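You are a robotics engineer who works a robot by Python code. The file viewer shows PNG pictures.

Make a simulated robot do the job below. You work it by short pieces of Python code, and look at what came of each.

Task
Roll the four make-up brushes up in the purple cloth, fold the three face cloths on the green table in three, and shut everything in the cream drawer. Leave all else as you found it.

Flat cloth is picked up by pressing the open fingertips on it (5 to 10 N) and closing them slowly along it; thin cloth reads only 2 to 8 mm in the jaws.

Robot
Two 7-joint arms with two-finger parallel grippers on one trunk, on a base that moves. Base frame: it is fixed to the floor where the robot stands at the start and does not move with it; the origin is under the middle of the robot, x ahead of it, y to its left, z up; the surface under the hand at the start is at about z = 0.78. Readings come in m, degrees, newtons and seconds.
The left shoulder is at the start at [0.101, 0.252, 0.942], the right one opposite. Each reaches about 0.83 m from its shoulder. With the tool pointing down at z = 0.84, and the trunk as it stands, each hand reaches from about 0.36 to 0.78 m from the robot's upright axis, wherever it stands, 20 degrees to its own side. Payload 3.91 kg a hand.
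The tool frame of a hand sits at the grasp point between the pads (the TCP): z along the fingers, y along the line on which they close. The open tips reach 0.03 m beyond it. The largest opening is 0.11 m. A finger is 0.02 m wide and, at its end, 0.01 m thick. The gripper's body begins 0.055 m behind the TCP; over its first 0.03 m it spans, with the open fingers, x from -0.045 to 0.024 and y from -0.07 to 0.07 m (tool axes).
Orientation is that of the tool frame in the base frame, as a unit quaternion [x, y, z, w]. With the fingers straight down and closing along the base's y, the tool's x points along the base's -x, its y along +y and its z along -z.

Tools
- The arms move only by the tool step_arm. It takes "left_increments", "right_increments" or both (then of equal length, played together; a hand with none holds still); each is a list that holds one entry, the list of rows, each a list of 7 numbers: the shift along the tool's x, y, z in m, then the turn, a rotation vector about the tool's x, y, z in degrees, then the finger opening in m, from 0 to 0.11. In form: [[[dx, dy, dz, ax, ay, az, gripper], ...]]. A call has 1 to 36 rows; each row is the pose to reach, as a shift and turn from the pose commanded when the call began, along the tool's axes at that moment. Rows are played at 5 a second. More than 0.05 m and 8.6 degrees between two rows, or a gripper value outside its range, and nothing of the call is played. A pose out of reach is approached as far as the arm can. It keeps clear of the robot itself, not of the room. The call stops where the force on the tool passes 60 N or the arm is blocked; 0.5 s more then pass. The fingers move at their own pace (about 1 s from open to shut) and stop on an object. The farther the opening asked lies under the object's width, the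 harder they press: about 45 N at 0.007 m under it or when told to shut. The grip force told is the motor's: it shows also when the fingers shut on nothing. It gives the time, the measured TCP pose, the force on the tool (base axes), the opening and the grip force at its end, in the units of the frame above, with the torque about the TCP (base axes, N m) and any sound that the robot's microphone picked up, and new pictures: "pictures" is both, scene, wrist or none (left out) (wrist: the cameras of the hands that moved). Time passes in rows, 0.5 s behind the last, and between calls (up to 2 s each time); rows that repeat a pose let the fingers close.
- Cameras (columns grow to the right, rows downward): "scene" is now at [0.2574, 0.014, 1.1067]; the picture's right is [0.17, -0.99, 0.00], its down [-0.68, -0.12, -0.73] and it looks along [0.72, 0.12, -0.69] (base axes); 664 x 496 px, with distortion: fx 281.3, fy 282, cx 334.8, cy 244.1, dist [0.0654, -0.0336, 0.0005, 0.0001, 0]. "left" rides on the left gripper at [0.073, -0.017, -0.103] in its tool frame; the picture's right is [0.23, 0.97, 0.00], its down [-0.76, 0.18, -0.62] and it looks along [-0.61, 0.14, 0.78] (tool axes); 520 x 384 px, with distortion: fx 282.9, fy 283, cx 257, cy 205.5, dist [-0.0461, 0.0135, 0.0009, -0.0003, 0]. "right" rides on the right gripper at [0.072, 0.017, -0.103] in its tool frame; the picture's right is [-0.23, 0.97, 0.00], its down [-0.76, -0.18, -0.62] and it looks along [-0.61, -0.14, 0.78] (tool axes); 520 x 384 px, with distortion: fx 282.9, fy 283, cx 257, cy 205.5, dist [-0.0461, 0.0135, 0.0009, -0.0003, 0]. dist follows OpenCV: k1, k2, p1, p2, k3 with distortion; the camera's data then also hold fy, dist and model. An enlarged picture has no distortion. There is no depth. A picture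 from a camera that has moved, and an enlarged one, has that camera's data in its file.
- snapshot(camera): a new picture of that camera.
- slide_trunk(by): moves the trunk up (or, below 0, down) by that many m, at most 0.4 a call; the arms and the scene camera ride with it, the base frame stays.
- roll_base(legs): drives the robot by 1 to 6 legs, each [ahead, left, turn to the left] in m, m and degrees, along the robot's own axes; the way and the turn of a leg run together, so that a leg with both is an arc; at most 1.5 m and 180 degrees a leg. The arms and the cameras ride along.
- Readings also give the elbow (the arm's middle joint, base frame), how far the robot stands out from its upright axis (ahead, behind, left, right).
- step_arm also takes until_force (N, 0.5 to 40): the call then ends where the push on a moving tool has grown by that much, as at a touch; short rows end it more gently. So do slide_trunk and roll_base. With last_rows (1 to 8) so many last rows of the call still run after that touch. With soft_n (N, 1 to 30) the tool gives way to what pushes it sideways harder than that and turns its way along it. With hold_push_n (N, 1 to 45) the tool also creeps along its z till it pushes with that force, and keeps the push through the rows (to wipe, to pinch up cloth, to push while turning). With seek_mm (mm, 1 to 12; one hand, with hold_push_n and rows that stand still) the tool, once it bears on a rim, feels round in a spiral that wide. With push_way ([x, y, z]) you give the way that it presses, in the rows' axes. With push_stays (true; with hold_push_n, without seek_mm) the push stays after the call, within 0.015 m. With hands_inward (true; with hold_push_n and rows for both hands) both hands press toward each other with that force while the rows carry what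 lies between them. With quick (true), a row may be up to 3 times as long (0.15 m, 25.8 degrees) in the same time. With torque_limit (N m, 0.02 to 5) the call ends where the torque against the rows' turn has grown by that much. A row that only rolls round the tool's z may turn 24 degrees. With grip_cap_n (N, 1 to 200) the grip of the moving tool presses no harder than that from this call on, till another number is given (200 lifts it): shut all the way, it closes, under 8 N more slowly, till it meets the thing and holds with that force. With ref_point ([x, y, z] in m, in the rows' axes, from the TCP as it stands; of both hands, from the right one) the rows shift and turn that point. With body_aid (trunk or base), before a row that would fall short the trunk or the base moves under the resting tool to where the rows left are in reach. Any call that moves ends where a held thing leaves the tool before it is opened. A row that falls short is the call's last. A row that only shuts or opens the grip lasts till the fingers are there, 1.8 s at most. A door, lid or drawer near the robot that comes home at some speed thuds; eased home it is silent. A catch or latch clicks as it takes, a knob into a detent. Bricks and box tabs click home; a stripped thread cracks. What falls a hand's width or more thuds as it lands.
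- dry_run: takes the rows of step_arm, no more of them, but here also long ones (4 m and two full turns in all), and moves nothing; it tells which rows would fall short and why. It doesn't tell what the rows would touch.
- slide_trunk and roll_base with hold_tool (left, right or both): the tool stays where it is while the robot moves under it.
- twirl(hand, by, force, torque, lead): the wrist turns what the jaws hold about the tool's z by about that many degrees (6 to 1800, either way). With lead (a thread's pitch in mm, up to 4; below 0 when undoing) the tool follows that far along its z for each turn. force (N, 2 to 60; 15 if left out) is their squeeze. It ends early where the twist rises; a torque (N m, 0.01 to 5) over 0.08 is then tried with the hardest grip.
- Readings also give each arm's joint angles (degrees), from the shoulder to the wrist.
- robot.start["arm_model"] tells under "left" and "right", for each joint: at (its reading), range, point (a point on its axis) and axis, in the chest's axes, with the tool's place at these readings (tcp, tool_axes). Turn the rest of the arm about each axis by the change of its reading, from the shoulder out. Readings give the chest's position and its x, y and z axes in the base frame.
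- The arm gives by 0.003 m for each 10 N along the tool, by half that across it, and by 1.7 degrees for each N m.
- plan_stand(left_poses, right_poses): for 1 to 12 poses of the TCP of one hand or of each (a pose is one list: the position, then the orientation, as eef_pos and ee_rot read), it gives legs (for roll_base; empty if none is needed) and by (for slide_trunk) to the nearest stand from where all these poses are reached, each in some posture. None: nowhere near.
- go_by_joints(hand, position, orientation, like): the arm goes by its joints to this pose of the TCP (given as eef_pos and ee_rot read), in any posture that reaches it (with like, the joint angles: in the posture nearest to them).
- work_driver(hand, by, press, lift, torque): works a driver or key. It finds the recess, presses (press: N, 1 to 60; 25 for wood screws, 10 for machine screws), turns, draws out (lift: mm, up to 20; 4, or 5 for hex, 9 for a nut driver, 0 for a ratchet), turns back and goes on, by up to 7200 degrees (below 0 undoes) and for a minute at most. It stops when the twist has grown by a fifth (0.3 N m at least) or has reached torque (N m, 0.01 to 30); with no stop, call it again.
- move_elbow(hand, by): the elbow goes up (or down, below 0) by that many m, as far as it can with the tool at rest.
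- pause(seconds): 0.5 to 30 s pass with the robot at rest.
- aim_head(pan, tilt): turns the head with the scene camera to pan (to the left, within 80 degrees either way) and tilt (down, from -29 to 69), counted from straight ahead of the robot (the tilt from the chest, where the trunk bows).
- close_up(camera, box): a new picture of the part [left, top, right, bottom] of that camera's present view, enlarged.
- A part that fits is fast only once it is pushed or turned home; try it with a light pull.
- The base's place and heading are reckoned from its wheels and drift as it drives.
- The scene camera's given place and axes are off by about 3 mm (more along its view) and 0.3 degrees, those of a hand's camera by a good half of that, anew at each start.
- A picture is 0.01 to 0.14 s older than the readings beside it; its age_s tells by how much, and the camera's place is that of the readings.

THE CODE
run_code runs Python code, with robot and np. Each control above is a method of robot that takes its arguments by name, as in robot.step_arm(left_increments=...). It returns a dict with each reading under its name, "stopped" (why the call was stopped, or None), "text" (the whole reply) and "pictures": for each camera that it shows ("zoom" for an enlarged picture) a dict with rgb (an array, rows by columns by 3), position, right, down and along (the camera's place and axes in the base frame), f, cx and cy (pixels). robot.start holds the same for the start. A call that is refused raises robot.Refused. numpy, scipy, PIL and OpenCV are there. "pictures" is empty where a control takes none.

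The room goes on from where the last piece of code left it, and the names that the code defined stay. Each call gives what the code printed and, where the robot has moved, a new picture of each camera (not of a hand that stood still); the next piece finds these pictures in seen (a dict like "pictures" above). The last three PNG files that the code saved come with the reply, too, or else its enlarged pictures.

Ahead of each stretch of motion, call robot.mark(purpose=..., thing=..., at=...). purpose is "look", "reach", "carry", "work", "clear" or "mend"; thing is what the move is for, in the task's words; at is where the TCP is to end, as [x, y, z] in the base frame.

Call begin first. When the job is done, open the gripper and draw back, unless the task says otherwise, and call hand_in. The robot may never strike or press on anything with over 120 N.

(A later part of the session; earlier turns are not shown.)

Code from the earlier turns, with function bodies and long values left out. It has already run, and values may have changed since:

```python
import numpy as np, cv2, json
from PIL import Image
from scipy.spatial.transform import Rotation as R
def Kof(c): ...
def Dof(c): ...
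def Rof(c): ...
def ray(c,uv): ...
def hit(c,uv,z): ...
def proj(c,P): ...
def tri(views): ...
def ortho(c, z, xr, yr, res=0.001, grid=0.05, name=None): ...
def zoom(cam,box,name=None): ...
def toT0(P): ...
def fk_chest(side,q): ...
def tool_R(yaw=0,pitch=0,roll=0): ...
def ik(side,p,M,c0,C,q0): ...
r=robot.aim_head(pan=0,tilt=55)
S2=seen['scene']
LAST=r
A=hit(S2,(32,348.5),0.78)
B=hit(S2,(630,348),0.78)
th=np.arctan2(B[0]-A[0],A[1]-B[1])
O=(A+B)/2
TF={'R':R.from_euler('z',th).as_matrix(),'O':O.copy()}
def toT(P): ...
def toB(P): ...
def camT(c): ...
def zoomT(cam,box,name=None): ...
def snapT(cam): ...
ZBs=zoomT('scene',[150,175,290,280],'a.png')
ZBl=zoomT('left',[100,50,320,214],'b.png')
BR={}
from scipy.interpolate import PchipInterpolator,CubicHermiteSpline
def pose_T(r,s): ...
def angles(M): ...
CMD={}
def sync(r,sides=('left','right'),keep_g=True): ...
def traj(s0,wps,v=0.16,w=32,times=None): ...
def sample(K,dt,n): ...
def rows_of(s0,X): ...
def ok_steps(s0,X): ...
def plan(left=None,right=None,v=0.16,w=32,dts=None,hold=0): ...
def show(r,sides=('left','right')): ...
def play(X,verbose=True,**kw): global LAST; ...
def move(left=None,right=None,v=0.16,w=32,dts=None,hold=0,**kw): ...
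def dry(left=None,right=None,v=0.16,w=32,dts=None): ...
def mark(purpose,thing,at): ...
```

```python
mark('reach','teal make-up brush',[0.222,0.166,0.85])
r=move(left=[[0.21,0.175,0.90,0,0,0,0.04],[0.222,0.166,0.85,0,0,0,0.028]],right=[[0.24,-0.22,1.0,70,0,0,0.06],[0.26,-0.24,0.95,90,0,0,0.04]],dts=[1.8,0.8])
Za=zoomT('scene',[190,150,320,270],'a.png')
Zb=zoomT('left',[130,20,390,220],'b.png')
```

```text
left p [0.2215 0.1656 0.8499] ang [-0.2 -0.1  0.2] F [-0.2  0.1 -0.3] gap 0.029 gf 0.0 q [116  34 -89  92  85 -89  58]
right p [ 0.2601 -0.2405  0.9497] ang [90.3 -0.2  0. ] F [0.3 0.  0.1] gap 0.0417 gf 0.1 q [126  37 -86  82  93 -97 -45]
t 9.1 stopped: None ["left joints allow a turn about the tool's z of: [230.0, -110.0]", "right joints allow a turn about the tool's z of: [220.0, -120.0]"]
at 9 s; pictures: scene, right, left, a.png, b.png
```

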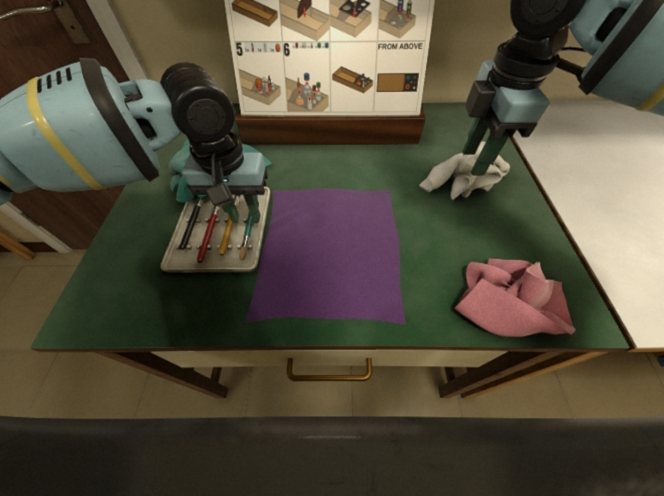

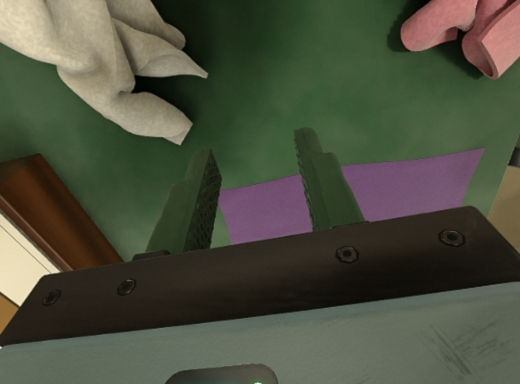

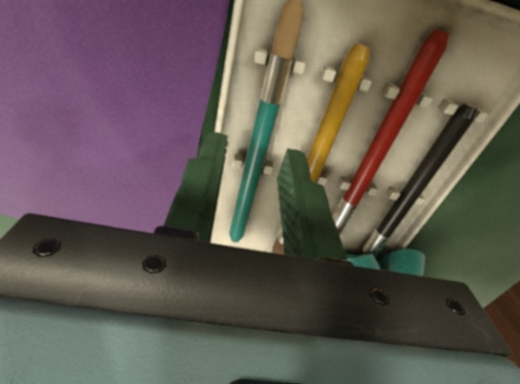

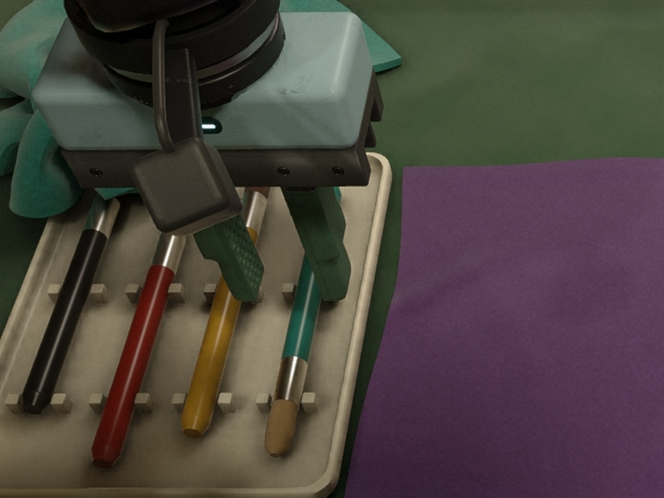

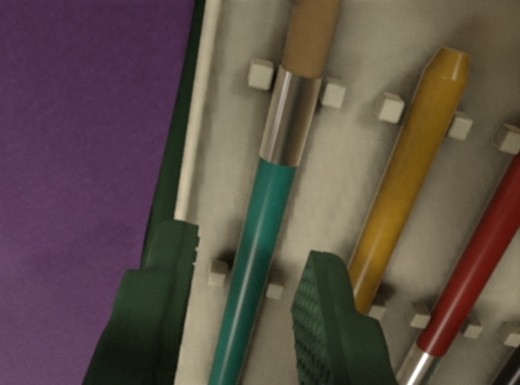

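```python
def finger_pts(r,s,dz=0.03):
    p,M=pose_T(r,s);g=r[s+'_finger_gap']/2
    return [np.array([p+M@np.array([x,sg*y,dz]) for x,y in [(-.01,g),(.01,g),(.01,g+.01),(-.01,g+.01)]]) for sg in (1,-1)]
def overlay(c,polys,name,col=(255,255,0),pts=None):
    im=np.ascontiguousarray(c['rgb']).copy()
    for P in polys:
        uv=proj(c,P);cv2.polylines(im,[np.round(uv*16).astype(np.int32)],True,col,1,cv2.LINE_AA,4)
    if pts is not None:
        for q in proj(c,pts): cv2.circle(im,tuple(int(a) for a in np.round(q*16)),40,(0,255,255),-1,cv2.LINE_AA,4)
    Image.fromarray(im).save(name)
overlay(Za,finger_pts(LAST,'left'),'a.png');overlay(Zb,finger_pts(LAST,'left'),'b.png')
L3=camT(seen['left'])
print(tri([(ZBl,(145,78)),(L3,(295,-2))]))
for n,a,b in [('teal end',(143,328),(236,241)),('yellow end',(218,116),(361,44)),('red end',(287,102),(440,30)),('black end',(348,170),(471,106))]:
    print(n,tri([(ZBl,a),(L3,b)]),hit(L3,b,0.793))
for a,b in [((124,128),(260,72)),((163,136),(333,92)),((125,232),(218,268)),((160,238),(274,288))]: print('peg',tri([(ZBl,a),(Zb,b)]))
print(hit(Zb,(277,163),0.7935),hit(Zb,(228,380),0.7935))
```

```text
(array([0.1483, 0.1663, 0.7898]), array([0.0014, 0.0014]))
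teal end (array([0.307 , 0.1684, 0.7976]), array([0.0004, 0.0004])) [0.3122 0.1688 0.793 ]
yellow end (array([0.1592, 0.2053, 0.7904]), array([0.0011, 0.0011])) [0.16  0.205 0.793]
red end (array([0.1435, 0.2411, 0.7907]), array([0.0014, 0.0014])) [0.1448 0.2407 0.793 ]
black end (array([0.1725, 0.2806, 0.7929]), array([0.0015, 0.0015])) [0.1739 0.2814 0.793 ]
peg (array([0.1758, 0.1562, 0.7938]), array([0.0009, 0.0009]))
peg (array([0.1761, 0.1769, 0.7929]), array([0.0011, 0.0011]))
peg (array([0.2374, 0.1565, 0.7954]), array([0.0007, 0.0007]))
peg (array([0.2396, 0.1768, 0.7939]), array([0.001, 0.001]))
[0.1991 0.1672 0.7935] [0.286  0.1695 0.7935]
at 9 s; pictures: a.png, b.png
```

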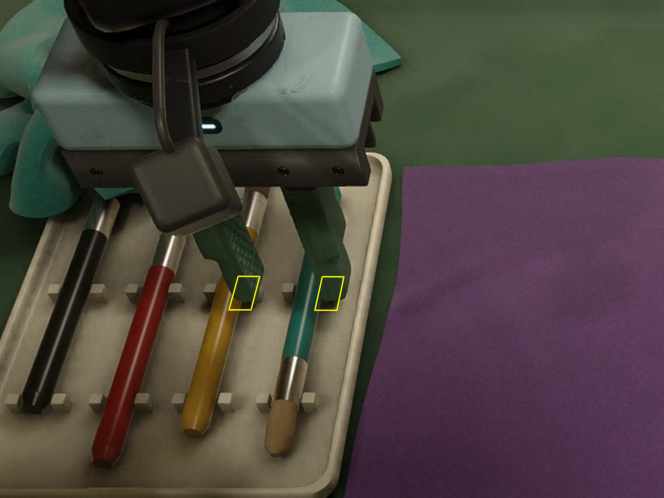

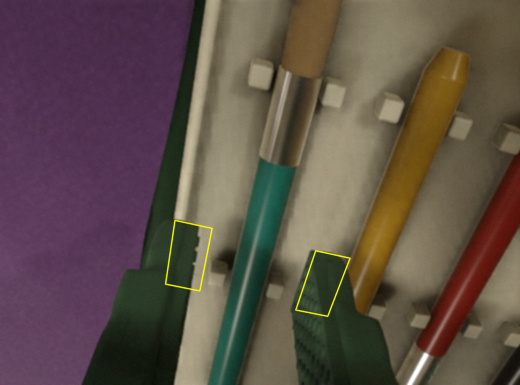

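```python
mark('reach','teal make-up brush',[0.217,0.1672,0.8165])
r=move(left=[[0.217,0.1672,0.83,0,0,0,0.022],[0.217,0.1672,0.8165,0,0,0,0.022]],dts=[0.6,0.6],until_force=4,grip_cap_n=15)
def grip(left=None,right=None,**kw):
    X={}
    for s,g in (('left',left),('right',right)):
        if g is not None:
            x=CMD[s].copy();x[6]=g;X[s]=np.array([x])
    return play(X,**kw)
r=grip(left=0.0)
Zb=zoomT('left',[130,20,390,220],'b.png')
```

```text
left p [0.2162 0.1673 0.8202] ang [-0.2 -0.1  0.2] F [0.2 0.5 0.8] gap 0.0229 gf 0.0 q [113  35 -89  93  83 -86  58]
t 11.2 stopped: stopped in row 6 (left hand): the force on the tool changed by as much as was asked; the commanded pose now lies on the row's line, as far along as the tool got ["left joints allow a turn about the tool's z of: [230.0, -110.0]", "stopped in row 6 (left hand): the force on the tool changed by as much as was asked; the commanded pose now lies on the row's line, as far along as the tool got"]
left p [0.2161 0.1672 0.8202] ang [ 0.2 -0.1 -0.1] F [0.1 0.4 0.1] gap 0.0116 gf 14.4 q [113  35 -89  93  83 -86  58]
t 12.6 stopped: None ["left joints allow a turn about the tool's z of: [230.0, -110.0]"]
at 13 s; pictures: scene, left, b.png
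```

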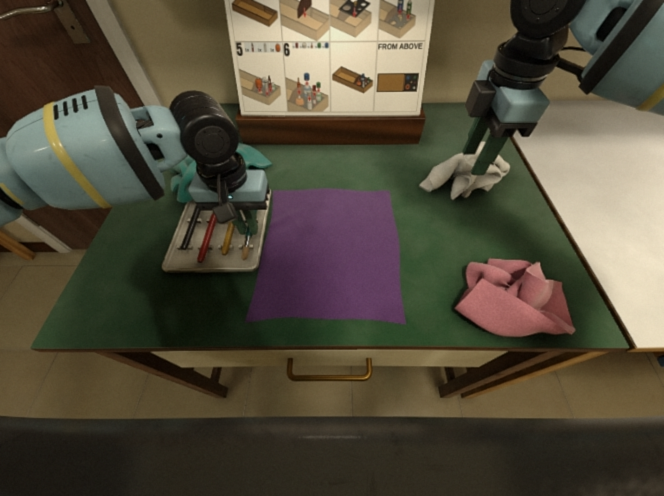

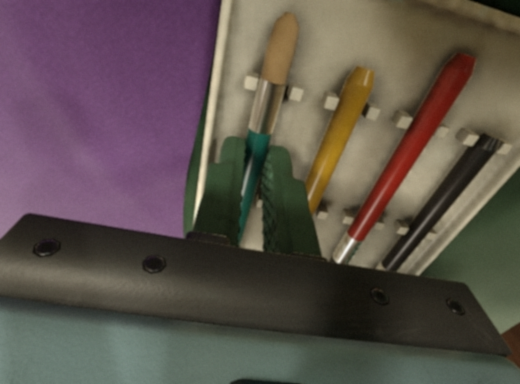

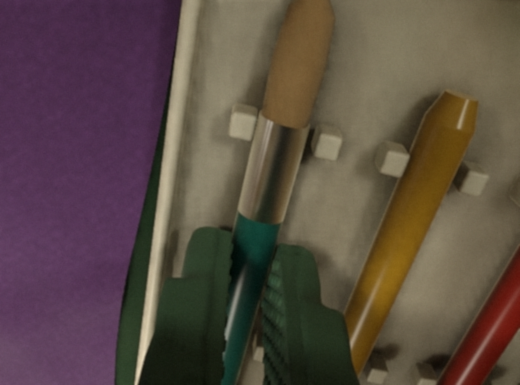

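```python
mark('carry','teal make-up brush',[0.272,-0.009,0.814])
r=move(left=[[0.216,0.166,0.85,0,0,0,0],[0.25,0.07,0.865,48,0,0,0],[0.272,-0.009,0.828,90,0,0,0]],dts=[0.6,1.4,1.4])
r=move(left=[[0.272,-0.009,0.808,90,0,0,0]],dts=[1.2],until_force=2.5)
Zb=zoomT('left',[130,20,390,220],'b.png')
```

```text
left p [ 0.2721 -0.0097  0.8277] ang [90.  -0.2  0. ] F [-0.3  0.1 -0.1] gap 0.0116 gf 14.9 q [112   2 -86  57  80 -89 145]
t 16.9 stopped: None ["left joints allow a turn about the tool's z of: [310.0, -30.0]"]
left p [ 0.2719 -0.0095  0.8173] ang [90.  -0.2  0. ] F [0.  0.1 0.4] gap 0.0114 gf 14.7 q [111   2 -86  56  80 -88 145]
t 18.4 stopped: stopped in row 5 (left hand): the force on the tool changed by as much as was asked; the commanded pose now lies on the row's line, as far along as the tool got ["left joints allow a turn about the tool's z of: [310.0, -30.0]", "stopped in row 5 (left hand): the force on the tool changed by as much as was asked; the commanded pose now lies on the row's line, as far along as the tool got"]
at 18 s; pictures: scene, left, b.png
```

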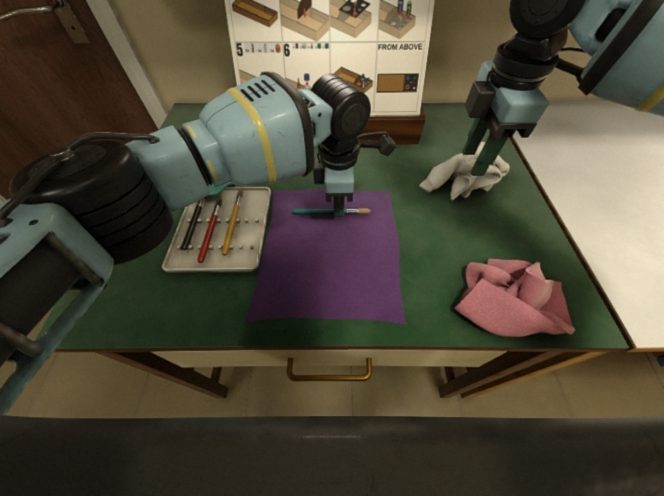

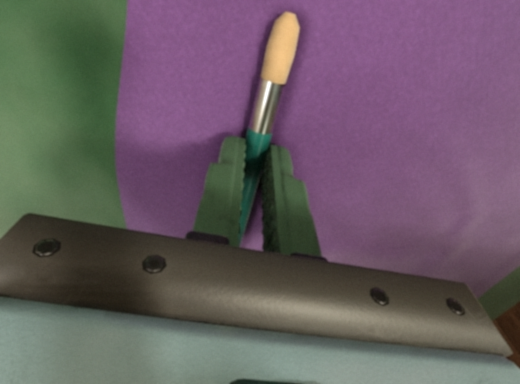

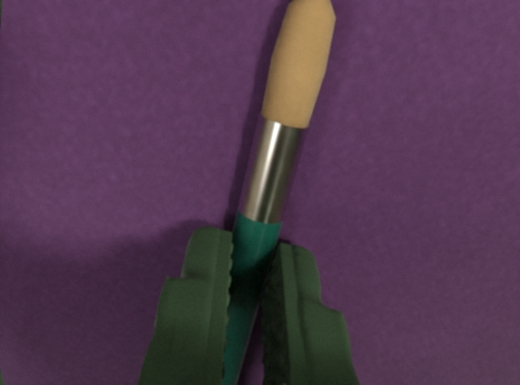

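```python
def show(r,sides=('left','right')):
    for s in sides:
        p,M=pose_T(r,s)
        print(s,'p',p,'ang',angles(M).round(1),'F',(np.array(r[s+'_force'])@TF['R']).round(1),'gap',r[s+'_finger_gap'],'gf',r[s+'_finger_force'],'q',np.round(r[s+'_joint angles']).astype(int))
    extra=[l for l in r['text'].split('\n') if not any(l.startswith(k) for k in ('time_s','left_','right_','trunk travel','robot x','stands','chest','head pan','left joints allow','right joints allow','stopped in'))]
    print('  t',r['time_s'],'stopped:',(r['stopped'] or '')[:110],extra)
mark('clear','teal make-up brush',[0.272,-0.009,0.85])
r=grip(left=0.019)
mark('reach','yellow make-up brush',[0.217,0.2057,0.821])
r=move(left=[[0.272,-0.007,0.848,90,0,0,0.019],[0.245,0.11,0.868,45,0,0,0.023],[0.217,0.2057,0.845,0,0,0,0.023],[0.217,0.2057,0.8215,0,0,0,0.023]],dts=[0.6,1.3,1.3,0.8])
r=grip(left=0.0)
```

```text
left p [ 0.2719 -0.0095  0.8171] ang [90.  -0.2  0.1] F [ 0.   0.2 -0.1] gap 0.0195 gf 0.2 q [111   2 -86  56  80 -88 145]
  t 18.9 stopped:  []
left p [0.2174 0.2059 0.8215] ang [-0.2 -0.  -0.2] F [0.  0.  0.1] gap 0.0225 gf 0.0 q [111  40 -87  94  82 -87  54]
  t 23.8 stopped:  []
left p [0.2173 0.2058 0.8214] ang [-0.2 -0.  -0.2] F [ 0.1 -0.   0.1] gap 0.0107 gf 17.8 q [111  40 -87  94  82 -87  54]
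  t 25.0 stopped:  []
at 25 s; pictures: scene, left
```

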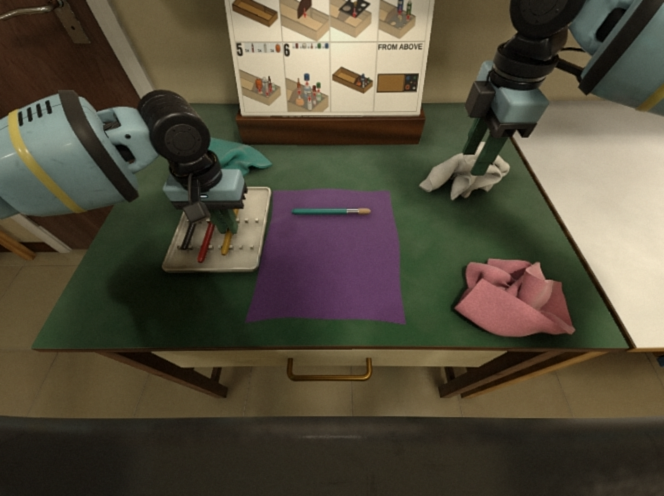

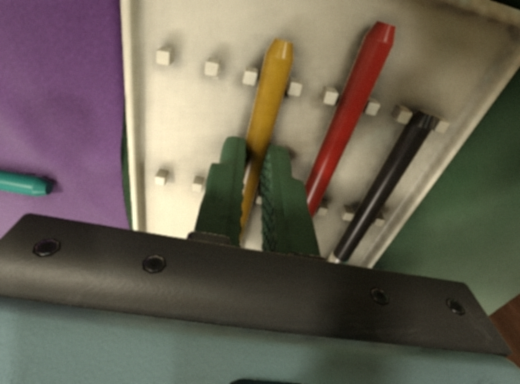

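```python
c=camT(seen['scene']);print(hit(c,(293,211.5),0.789),hit(c,(370.5,211),0.789));print(hit(camT(seen['left']),(52,186),0.791))
mark('carry','yellow make-up brush',[0.246,0.030,0.818])
r=move(left=[[0.217,0.204,0.85,0,0,0,0],[0.235,0.12,0.865,-46,0,0,0],[0.246,0.030,0.830,-90,0,0,0]],dts=[0.6,1.3,1.4])
r=move(left=[[0.246,0.030,0.812,-90,0,0,0]],dts=[1.0],until_force=2.5)
Za=zoomT('scene',[240,160,420,295],'a.png')
```

```text
[0.2728 0.0821 0.789 ] [ 0.2741 -0.0818  0.789 ]
[0.2615 0.0922 0.791 ]
left p [0.2463 0.0297 0.8298] ang [-90.1  -0.   -0.3] F [-0.2  0.1  0. ] gap 0.0107 gf 17.1 q [114  12 -88  73  83 -88 -29]
  t 29.3 stopped:  []
left p [0.2463 0.0306 0.8178] ang [-90.1   0.1  -0.2] F [-0.4  0.4  0.1] gap 0.0107 gf 17.4 q [113  12 -90  72  83 -86 -29]
  t 30.8 stopped: stopped in row 5 (left hand): the force on the tool changed by as much as was asked; the commanded pose now li []
at 31 s; pictures: scene, left, a.png
```

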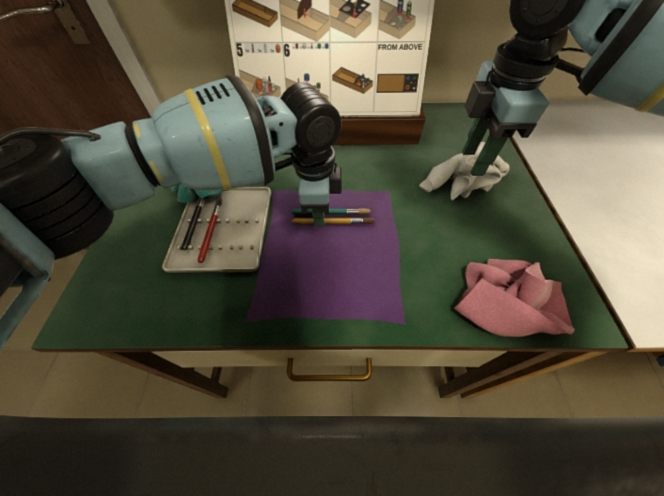

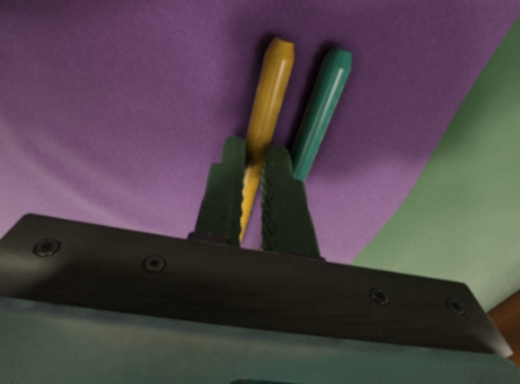

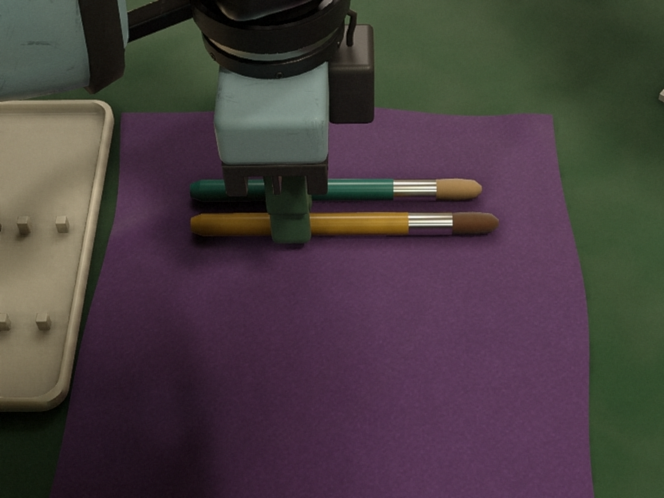

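```python
mark('clear','yellow make-up brush',[0.246,0.03,0.85])
r=grip(left=0.0175)
mark('reach','red make-up brush',[0.217,0.2415,0.821])
r=move(left=[[0.246,0.032,0.848,-90,0,0,0.0175],[0.23,0.14,0.868,-45,0,0,0.023],[0.217,0.2415,0.845,0,0,0,0.023],[0.217,0.2415,0.8212,0,0,0,0.023]],dts=[0.6,1.3,1.3,0.8])
r=grip(left=0.0)
if 0.009<r['left_finger_gap']<0.014:
    mark('carry','red make-up brush',[0.221,0.009,0.818])
    r=move(left=[[0.217,0.240,0.85,0,0,0,0],[0.219,0.125,0.865,-46,0,0,0],[0.221,0.009,0.830,-90,0,0,0]],dts=[0.6,1.3,1.4])
    r=move(left=[[0.221,0.009,0.812,-90,0,0,0]],dts=[1.0],until_force=2.5)
Za=zoomT('scene',[150,140,420,295],'a.png')
```

```text
left p [0.2464 0.0307 0.8177] ang [-90.1   0.1  -0.2] F [-0.4  0.5 -0.1] gap 0.0175 gf 0.0 q [113  12 -90  72  83 -86 -29]
  t 31.3 stopped:  []
left p [0.2172 0.2415 0.8213] ang [ 0.  -0.2 -0.1] F [-0.1  0.2  0. ] gap 0.0237 gf 0.1 q [110  44 -85  94  82 -87  50]
  t 36.2 stopped:  []
!! off left [ 0.0005 -0.0002  0.0039]
left p [0.2175 0.2413 0.8251] ang [ 0.   0.1 -0.1] F [-0.5  0.9  7.9] gap 0.0 gf 1.0 q [110  44 -85  94  82 -88  50]
  t 37.5 stopped:  []
at 37 s; pictures: scene, left, a.png
```

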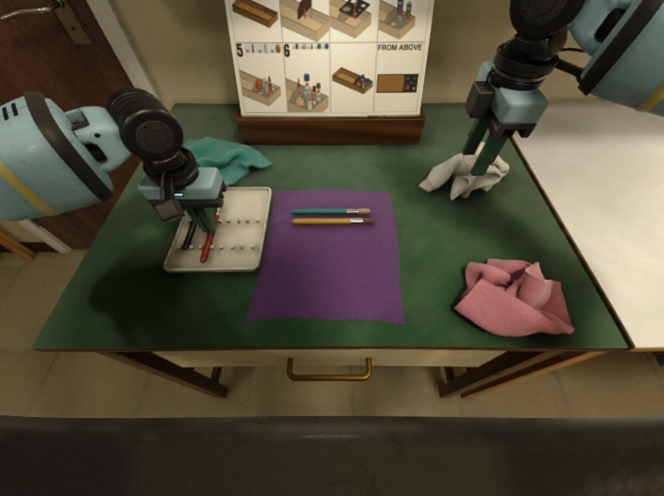

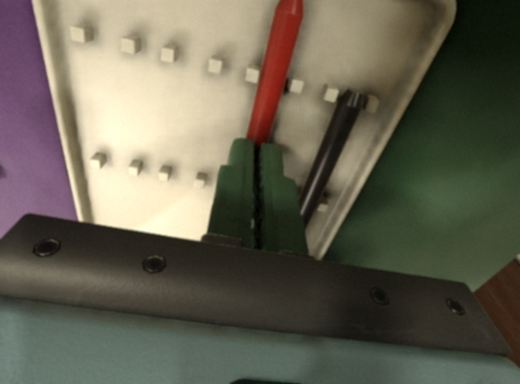

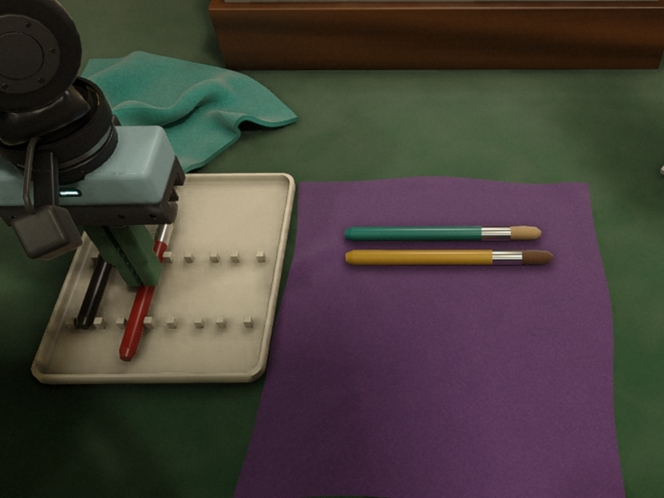

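```python
mark('mend','red make-up brush',[0.217,0.2415,0.816])
r=move(left=[[0.217,0.2415,0.829,0,0,0,0.0],[0.217,0.2415,0.829,0,0,0,0.023]],dts=[0.4,0.4])
r=move(left=[[0.217,0.2415,0.816,0,0,0,0.023]],dts=[0.8],until_force=4)
r=grip(left=0.0)
```

```text
left p [0.2168 0.2411 0.8286] ang [ 0.  -0.  -0.1] F [-0.3 -0.  -0.3] gap 0.023 gf 0.1 q [111  45 -86  95  83 -87  50]
  t 38.5 stopped:  []
left p [0.2165 0.2412 0.8162] ang [ 0.  -0.  -0.1] F [0.1 0.1 0. ] gap 0.023 gf 0.0 q [110  44 -87  94  82 -86  50]
  t 39.6 stopped:  []
left p [0.2165 0.2411 0.8162] ang [ 0.  -0.  -0.1] F [0.1 0.1 0. ] gap 0.0118 gf 14.3 q [110  44 -87  94  82 -86  50]
  t 40.8 stopped:  []
at 41 s; pictures: scene, left
```

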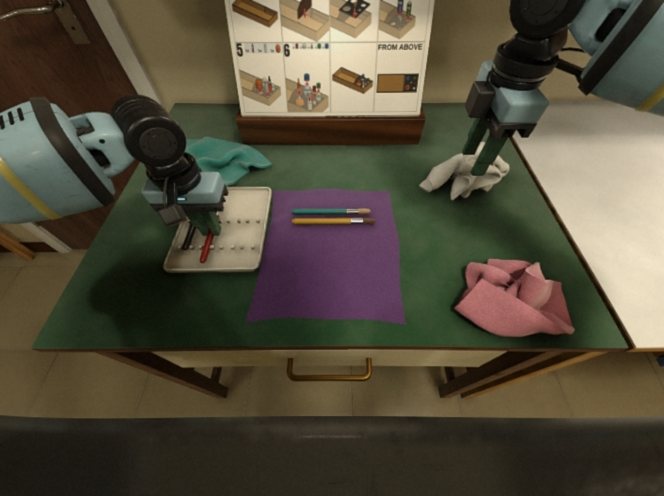

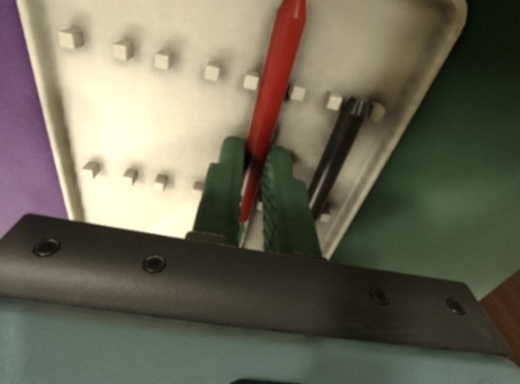

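```python
mark('carry','red make-up brush',[0.221,0.009,0.813])
r=move(left=[[0.213,0.240,0.848,0,0,0,0],[0.217,0.125,0.863,-46,0,0,0],[0.221,0.009,0.826,-90,0,0,0]],dts=[0.6,1.3,1.4])
r=move(left=[[0.221,0.009,0.808,-90,0,0,0]],dts=[1.0],until_force=2.5)
Za=zoomT('scene',[150,140,420,295],'a.png')
```

```text
left p [0.2212 0.0086 0.826 ] ang [-89.8   0.1   0.1] F [-0.2  0.2  0.1] gap 0.0117 gf 15.1 q [114  11 -90  77  83 -87 -23]
  t 45.0 stopped:  []
left p [0.2208 0.008  0.8127] ang [-89.7   0.1   0.2] F [0.2 0.2 0.1] gap 0.0117 gf 14.8 q [112  11 -90  77  82 -86 -23]
  t 46.5 stopped: stopped in row 5 (left hand): the force on the tool changed by as much as was asked; the commanded pose now li []
at 47 s; pictures: scene, left, a.png
```

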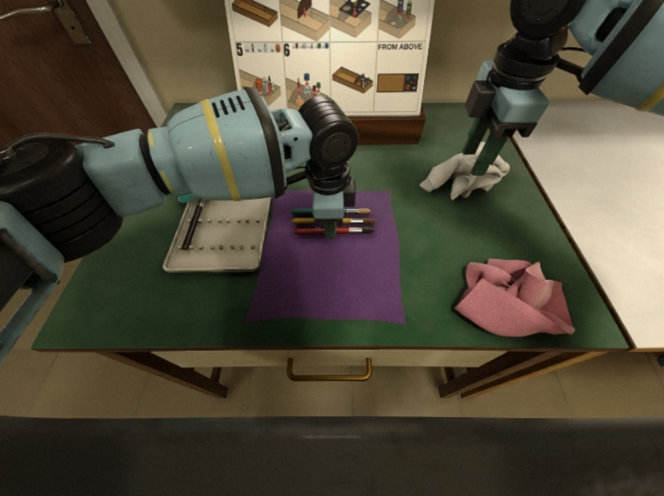

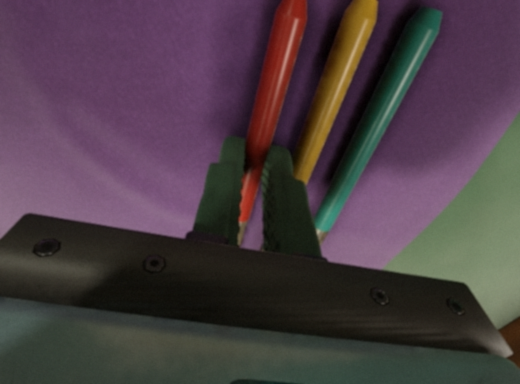

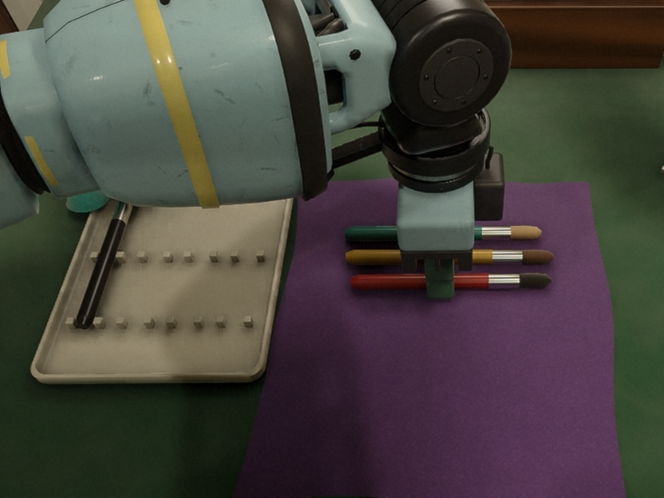

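```python
mark('clear','red make-up brush',[0.221,0.009,0.85])
r=grip(left=0.018)
mark('reach','black make-up brush',[0.217,0.281,0.816])
r=move(left=[[0.221,0.011,0.845,-90,0,0,0.018],[0.215,0.15,0.868,-45,0,0,0.023],[0.217,0.281,0.845,0,0,0,0.023],[0.217,0.281,0.8165,0,0,0,0.023]],dts=[0.6,1.3,1.3,0.9])
r=grip(left=0.0)
if 0.009<r['left_finger_gap']<0.014:
    mark('carry','black make-up brush',[0.196,0.04,0.813])
    r=move(left=[[0.185,0.281,0.822,0,0,0,0],[0.172,0.275,0.85,-3,0,0,0],[0.185,0.15,0.863,-47,0,0,0],[0.196,0.040,0.826,-90,0,0,0]],dts=[0.7,0.5,1.3,1.4])
Za=zoomT('scene',[150,140,420,295],'a.png')
```

```text
left p [0.2208 0.0081 0.8126] ang [-89.7   0.1   0.2] F [ 0.2  0.2 -0.1] gap 0.0177 gf 0.0 q [112  11 -90  77  82 -86 -23]
  t 47.1 stopped:  []
!! off left [-0.0004  0.001   0.0043]
left p [0.2166 0.282  0.8208] ang [0.  0.1 0.3] F [-0.5  2.   9.4] gap 0.0239 gf 1.1 q [110  49 -85  94  82 -87  45]
  t 51.9 stopped:  []
left p [0.2172 0.2815 0.816 ] ang [ 0.2 -0.1 -0.2] F [-0.3  0.1 -0.1] gap 0.0117 gf 16.2 q [109  49 -85  94  82 -86  45]
  t 53.4 stopped:  []
left p [0.1961 0.0409 0.8253] ang [-90.    0.    0.2] F [-0.1 -0.1 -0.1] gap 0.0117 gf 16.2 q [113  18 -89  88  82 -88 -20]
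  t 57.7 stopped:  []
at 58 s; pictures: scene, left, a.png
```

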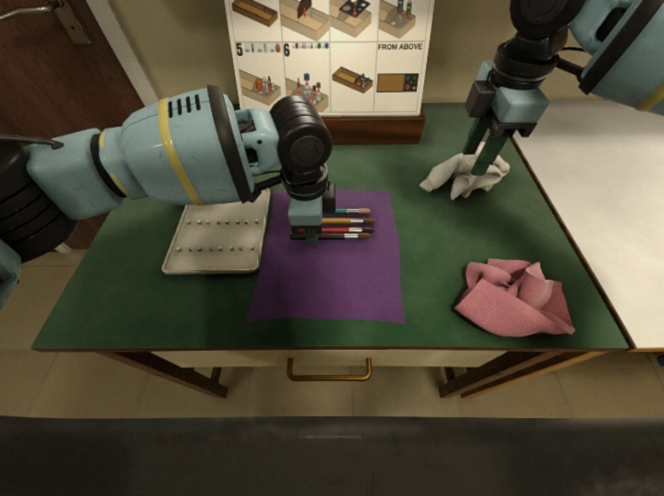

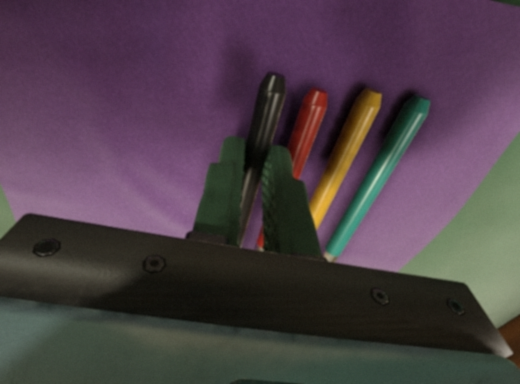

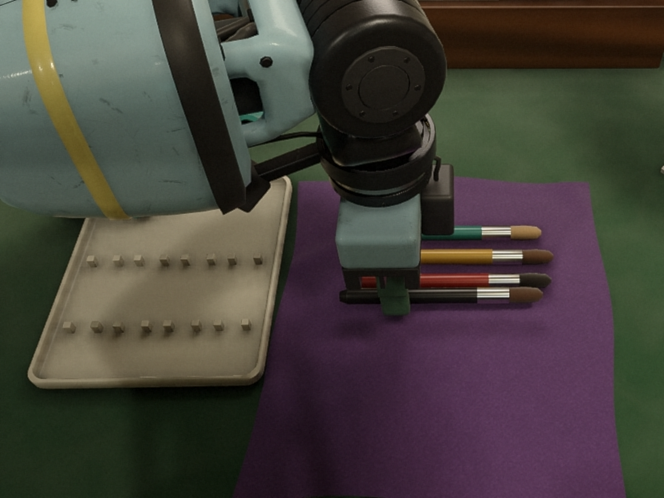

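```python
r=move(left=[[0.196,0.040,0.808,-90,0,0,0]],dts=[1.0],until_force=2.5)
mark('clear','black make-up brush',[0.2,0.035,0.835])
r=grip(left=0.018)
mark('work','make-up brushes',[0.233,0.002,0.813])
r=move(left=[[0.196,0.04,0.834,-90,0,0,0.018],[0.22,0.018,0.842,-90,0,0,0.09],[0.234,0.002,0.834,-90,0,0,0.106]],dts=[0.6,0.6,0.6])
Za=zoomT('scene',[250,160,420,290],'a.png')
```

```text
left p [0.1959 0.0398 0.812 ] ang [-90.    0.1   0.2] F [-0.3  0.3  0.7] gap 0.0117 gf 15.9 q [112  18 -90  88  81 -87 -20]
  t 59.4 stopped: stopped in row 5 (left hand): the force on the tool changed by as much as was asked; the commanded pose now li []
left p [0.196  0.0409 0.8118] ang [-90.    0.1   0.2] F [-0.   0.3 -0.1] gap 0.0177 gf 0.0 q [112  18 -90  88  81 -87 -20]
  t 59.8 stopped:  []
left p [0.2346 0.0033 0.8332] ang [-90.   -0.1   0.2] F [-0.3  0.1 -0.2] gap 0.1066 gf 0.1 q [113   9 -88  72  82 -89 -26]
  t 62.6 stopped:  []
at 63 s; pictures: scene, left, a.png
```

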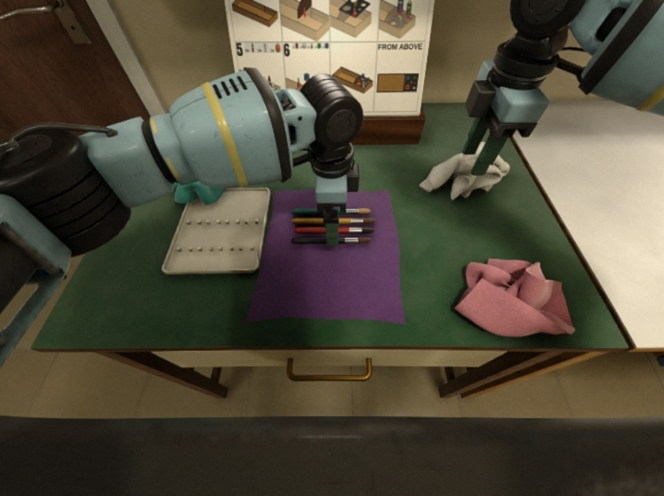

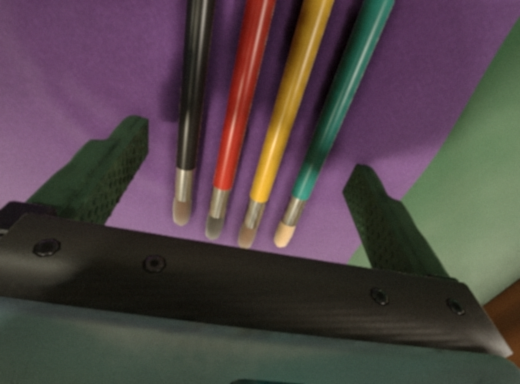

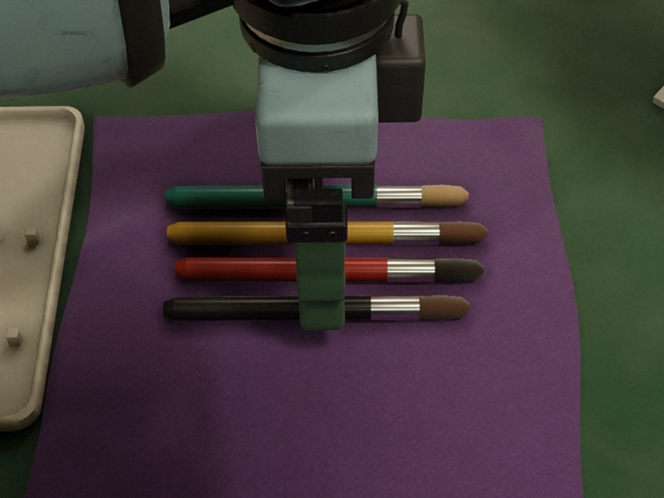

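```python
r=move(left=[[0.234,0.002,0.8125,-90,0,0,0.104],[0.234,0.002,0.8125,-90,0,0,0.051]],dts=[0.8,1.6])
Za=zoomT('scene',[250,160,420,290],'a.png')
```

```text
left p [0.2344 0.0025 0.8124] ang [-90.1  -0.1   0.2] F [-0.3  0.3  0.3] gap 0.0526 gf 0.1 q [112   8 -88  72  81 -87 -26]
  t 67.4 stopped:  []
at 67 s; pictures: scene, left, a.png
```

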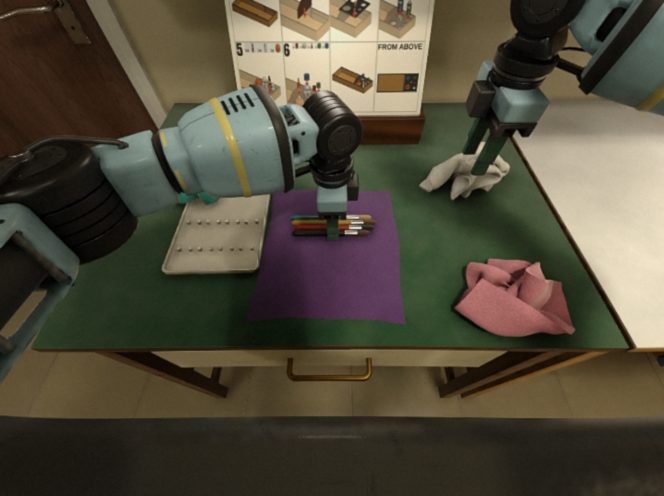

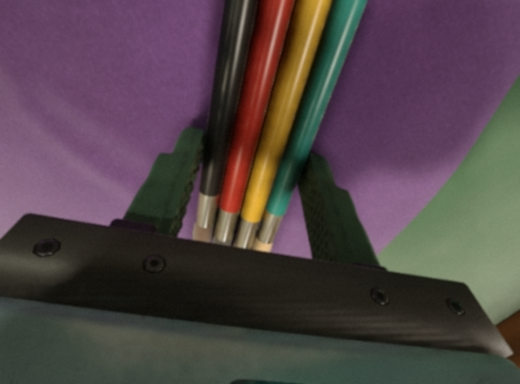

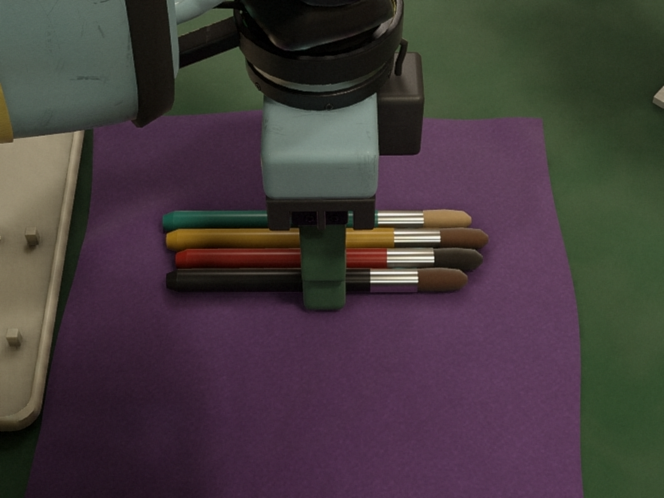

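```python
mark('reach','purple cloth',[0.319,0.078,0.83])
r=move(left=[[0.234,0.002,0.818,-90,0,0,0.058],[0.24,0.008,0.845,-90,0,0,0.058],[0.30,0.065,0.848,-90,0,0,0.04],[0.319,0.078,0.83,-90,0,0,0.036]],
       right=[[0.262,-0.235,0.947,90,0,0,0.04],[0.275,-0.20,0.925,90,0,0,0.04],[0.31,-0.095,0.86,90,0,0,0.036],[0.319,-0.072,0.83,90,0,0,0.036]],dts=[0.4,0.5,0.9,0.7])
def cams(): return {k:camT(seen[k]) for k in seen}
Zl=snapT('left');Zr=snapT('right')
def gridov(c,z,us,vs,name,polys=()):
    im=np.ascontiguousarray(c['rgb']).copy();s=2
    im=cv2.resize(im,None,fx=s,fy=s,interpolation=cv2.INTER_CUBIC);ov=im.copy()
    for u in us:
        uv=proj(c,np.c_[np.full(60,u),np.linspace(vs[0],vs[-1],60),np.full(60,z)]);uv=uv[uv[:,0]>-900]
        cv2.polylines(ov,[np.round((uv+.5)*s*16).astype(np.int32)],False,(255,255,255),1,cv2.LINE_AA,4)
    for v_ in vs:
        uv=proj(c,np.c_[np.linspace(us[0],us[-1],60),np.full(60,v_),np.full(60,z)]);uv=uv[uv[:,0]>-900]
        cv2.polylines(ov,[np.round((uv+.5)*s*16).astype(np.int32)],False,(255,255,255),1,cv2.LINE_AA,4)
    Image.fromarray(cv2.addWeighted(ov,.4,im,.6,0)).save(name)
a=ortho(Zl,0.7805,(0.18,0.40),(-0.05,0.2),0.0005,grid=0.02);b=ortho(Zr,0.7805,(0.18,0.40),(-0.2,0.05),0.0005,grid=0.02)
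Image.fromarray(np.hstack([a,b])).save('a.png')
```

```text
left p [0.3197 0.079  0.8302] ang [-90.2  -0.2   0. ] F [0.1 0.2 0. ] gap 0.0367 gf 0.0 q [114   8 -86  51  83 -88 -47]
right p [ 0.3186 -0.0726  0.83  ] ang [90.3  0.2 -0.1] F [ 0.   0.1 -0.1] gap 0.0357 gf 0.0 q [116   5 -90  49  86 -86 -47]
  t 70.4 stopped:  []
at 70 s; pictures: scene, right, left, a.png
```

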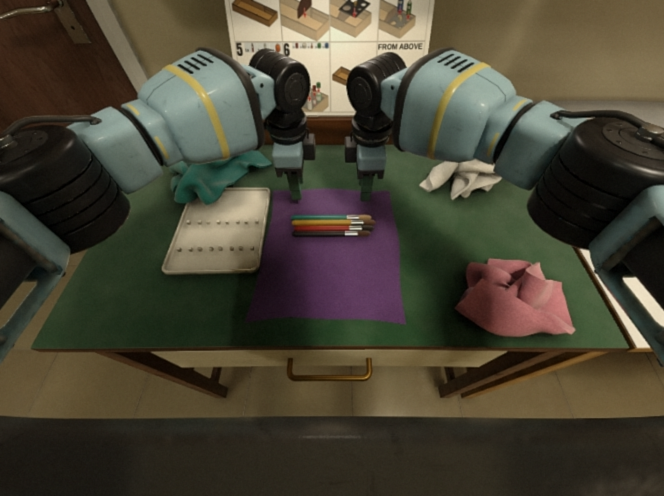

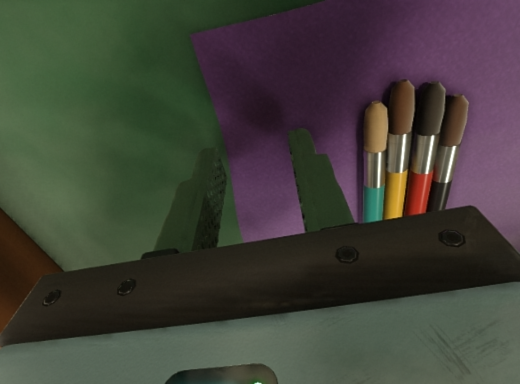

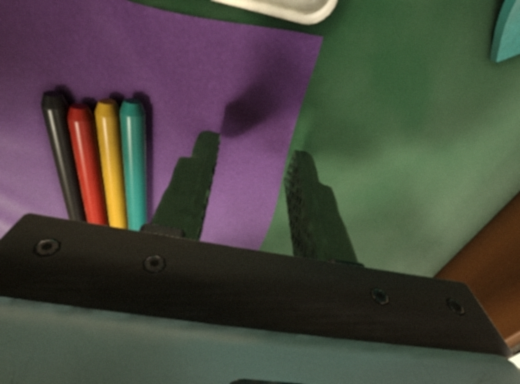

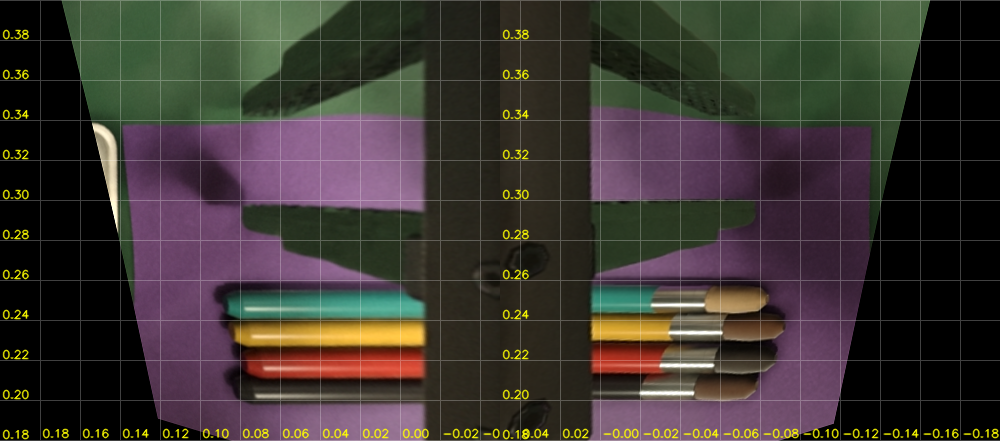

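```python
r=move(left=[[0.3155,0.078,0.813,-90,0,0,0.036]],right=[[0.3155,-0.072,0.813,90,0,0,0.036]],dts=[0.6],grip_cap_n=30)
mark('work','purple cloth',[0.305,0.078,0.808])
def lin(left=None,right=None,n=10,pre=0,post=0):
    X={}
    for s,x in (('left',left),('right',right)):
        if x is not None:
            a=CMD[s];x=np.array(x,float)
            X[s]=np.array([a]*pre+[a+(x-a)*(i+1)/n for i in range(n)]+[x]*post)
    return X
r=play(lin(left=[0.303,0.078,0.813,-90,0,0,0.0],right=[0.303,-0.072,0.813,90,0,0,0.0],n=9,pre=5,post=2),hold_push_n=6)
Za=zoomT('scene',[250,150,420,280],'a.png')
```

```text
left p [0.3159 0.0785 0.8126] ang [-90.2  -0.1  -0.1] F [0.  0.2 0. ] gap 0.0367 gf 0.0 q [112   9 -87  52  82 -86 -47]
right p [ 0.3149 -0.0719  0.815 ] ang [90.3  0.3 -0. ] F [-0.8 -0.4  3.7] gap 0.0357 gf 0.1 q [114   6 -90  50  85 -84 -46]
  t 71.4 stopped:  []
left p [0.3041 0.0784 0.8103] ang [-90.2   0.2  -0. ] F [ 2.2 -1.3  5.3] gap 0.002 gf 29.3 q [112  11 -86  57  81 -86 -44]
right p [ 0.3028 -0.0714  0.8149] ang [90.4  0.6  0.2] F [2.  0.9 6.8] gap 0.002 gf 26.9 q [114   8 -90  56  84 -84 -43]
  t 75.2 stopped:  []
at 75 s; pictures: scene, right, left, a.png
```

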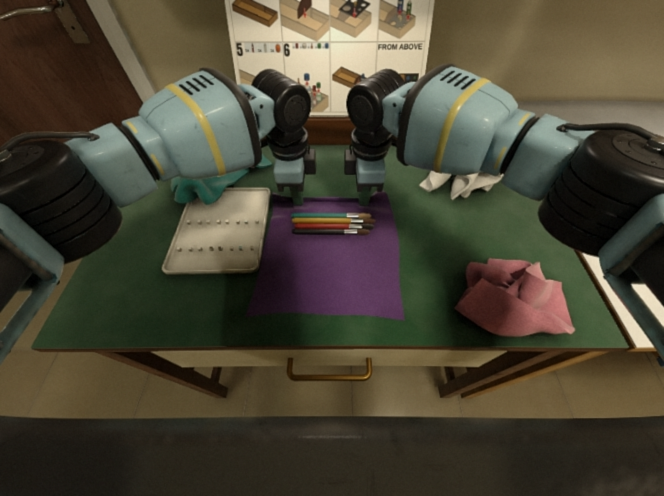

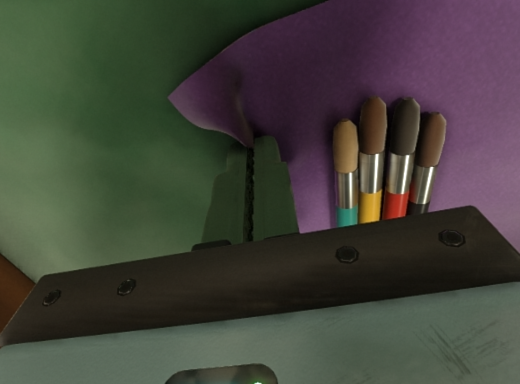

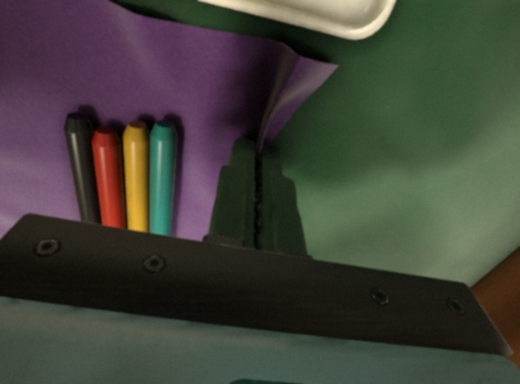

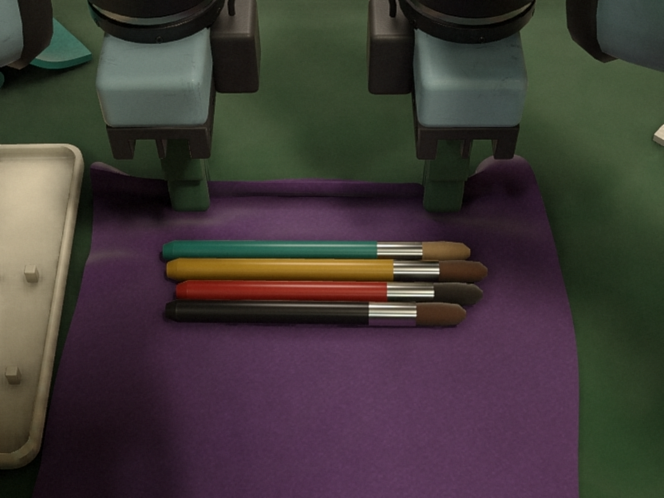

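```python
Z0={'left':0.781,'right':0.7855}   # tip height (told) at light touch of the table
def tip(s,u,v,h,yaw=None,pitch=0,roll=0,g=0.0):
    if yaw is None: yaw=-90 if s=='left' else 90
    M=tool_R(yaw,pitch,roll)
    p=np.array([u,v,Z0[s]+h])-M[:,2]*0.03
    return np.r_[p,yaw,pitch,roll,g]
def tip_now(s,r=None):
    p,M=pose_T(r or LAST,s);q=p+M[:,2]*0.03;q[2]-=Z0[s];return q
path=[(0.297,0.020,5),(0.273,0.040,18),(0.245,0.039,33),(0.222,0.027,45)]
Lw=[tip('left',u,0.078,h,pitch=p) for u,h,p in path];Rw=[tip('right',u,-0.072,h,pitch=p) for u,h,p in path]
mark('work','purple cloth',Lw[-1])
r=move(left=Lw,right=Rw,dts=[0.8,0.7,0.7,0.9])
Za=zoomT('scene',[240,160,430,300],'a.png')
```

```text
!! off left [-0.0015 -0.0006 -0.0031]
left p [0.1993 0.0774 0.8261] ang [-90.3  45.   -0.5] F [ 0.  -3.5 -0.3] gap 0.002 gf 29.7 q [109  29 -98 118  28 -85   6]
right p [ 0.2    -0.0726  0.831 ] ang [90.6 45.   0.9] F [ 0.2  3.8 -0.4] gap 0.002 gf 27.2 q [ 114   26 -103  116   31  -83   10]
  t 78.9 stopped:  []
at 80 s; pictures: scene, right, left, a.png
```

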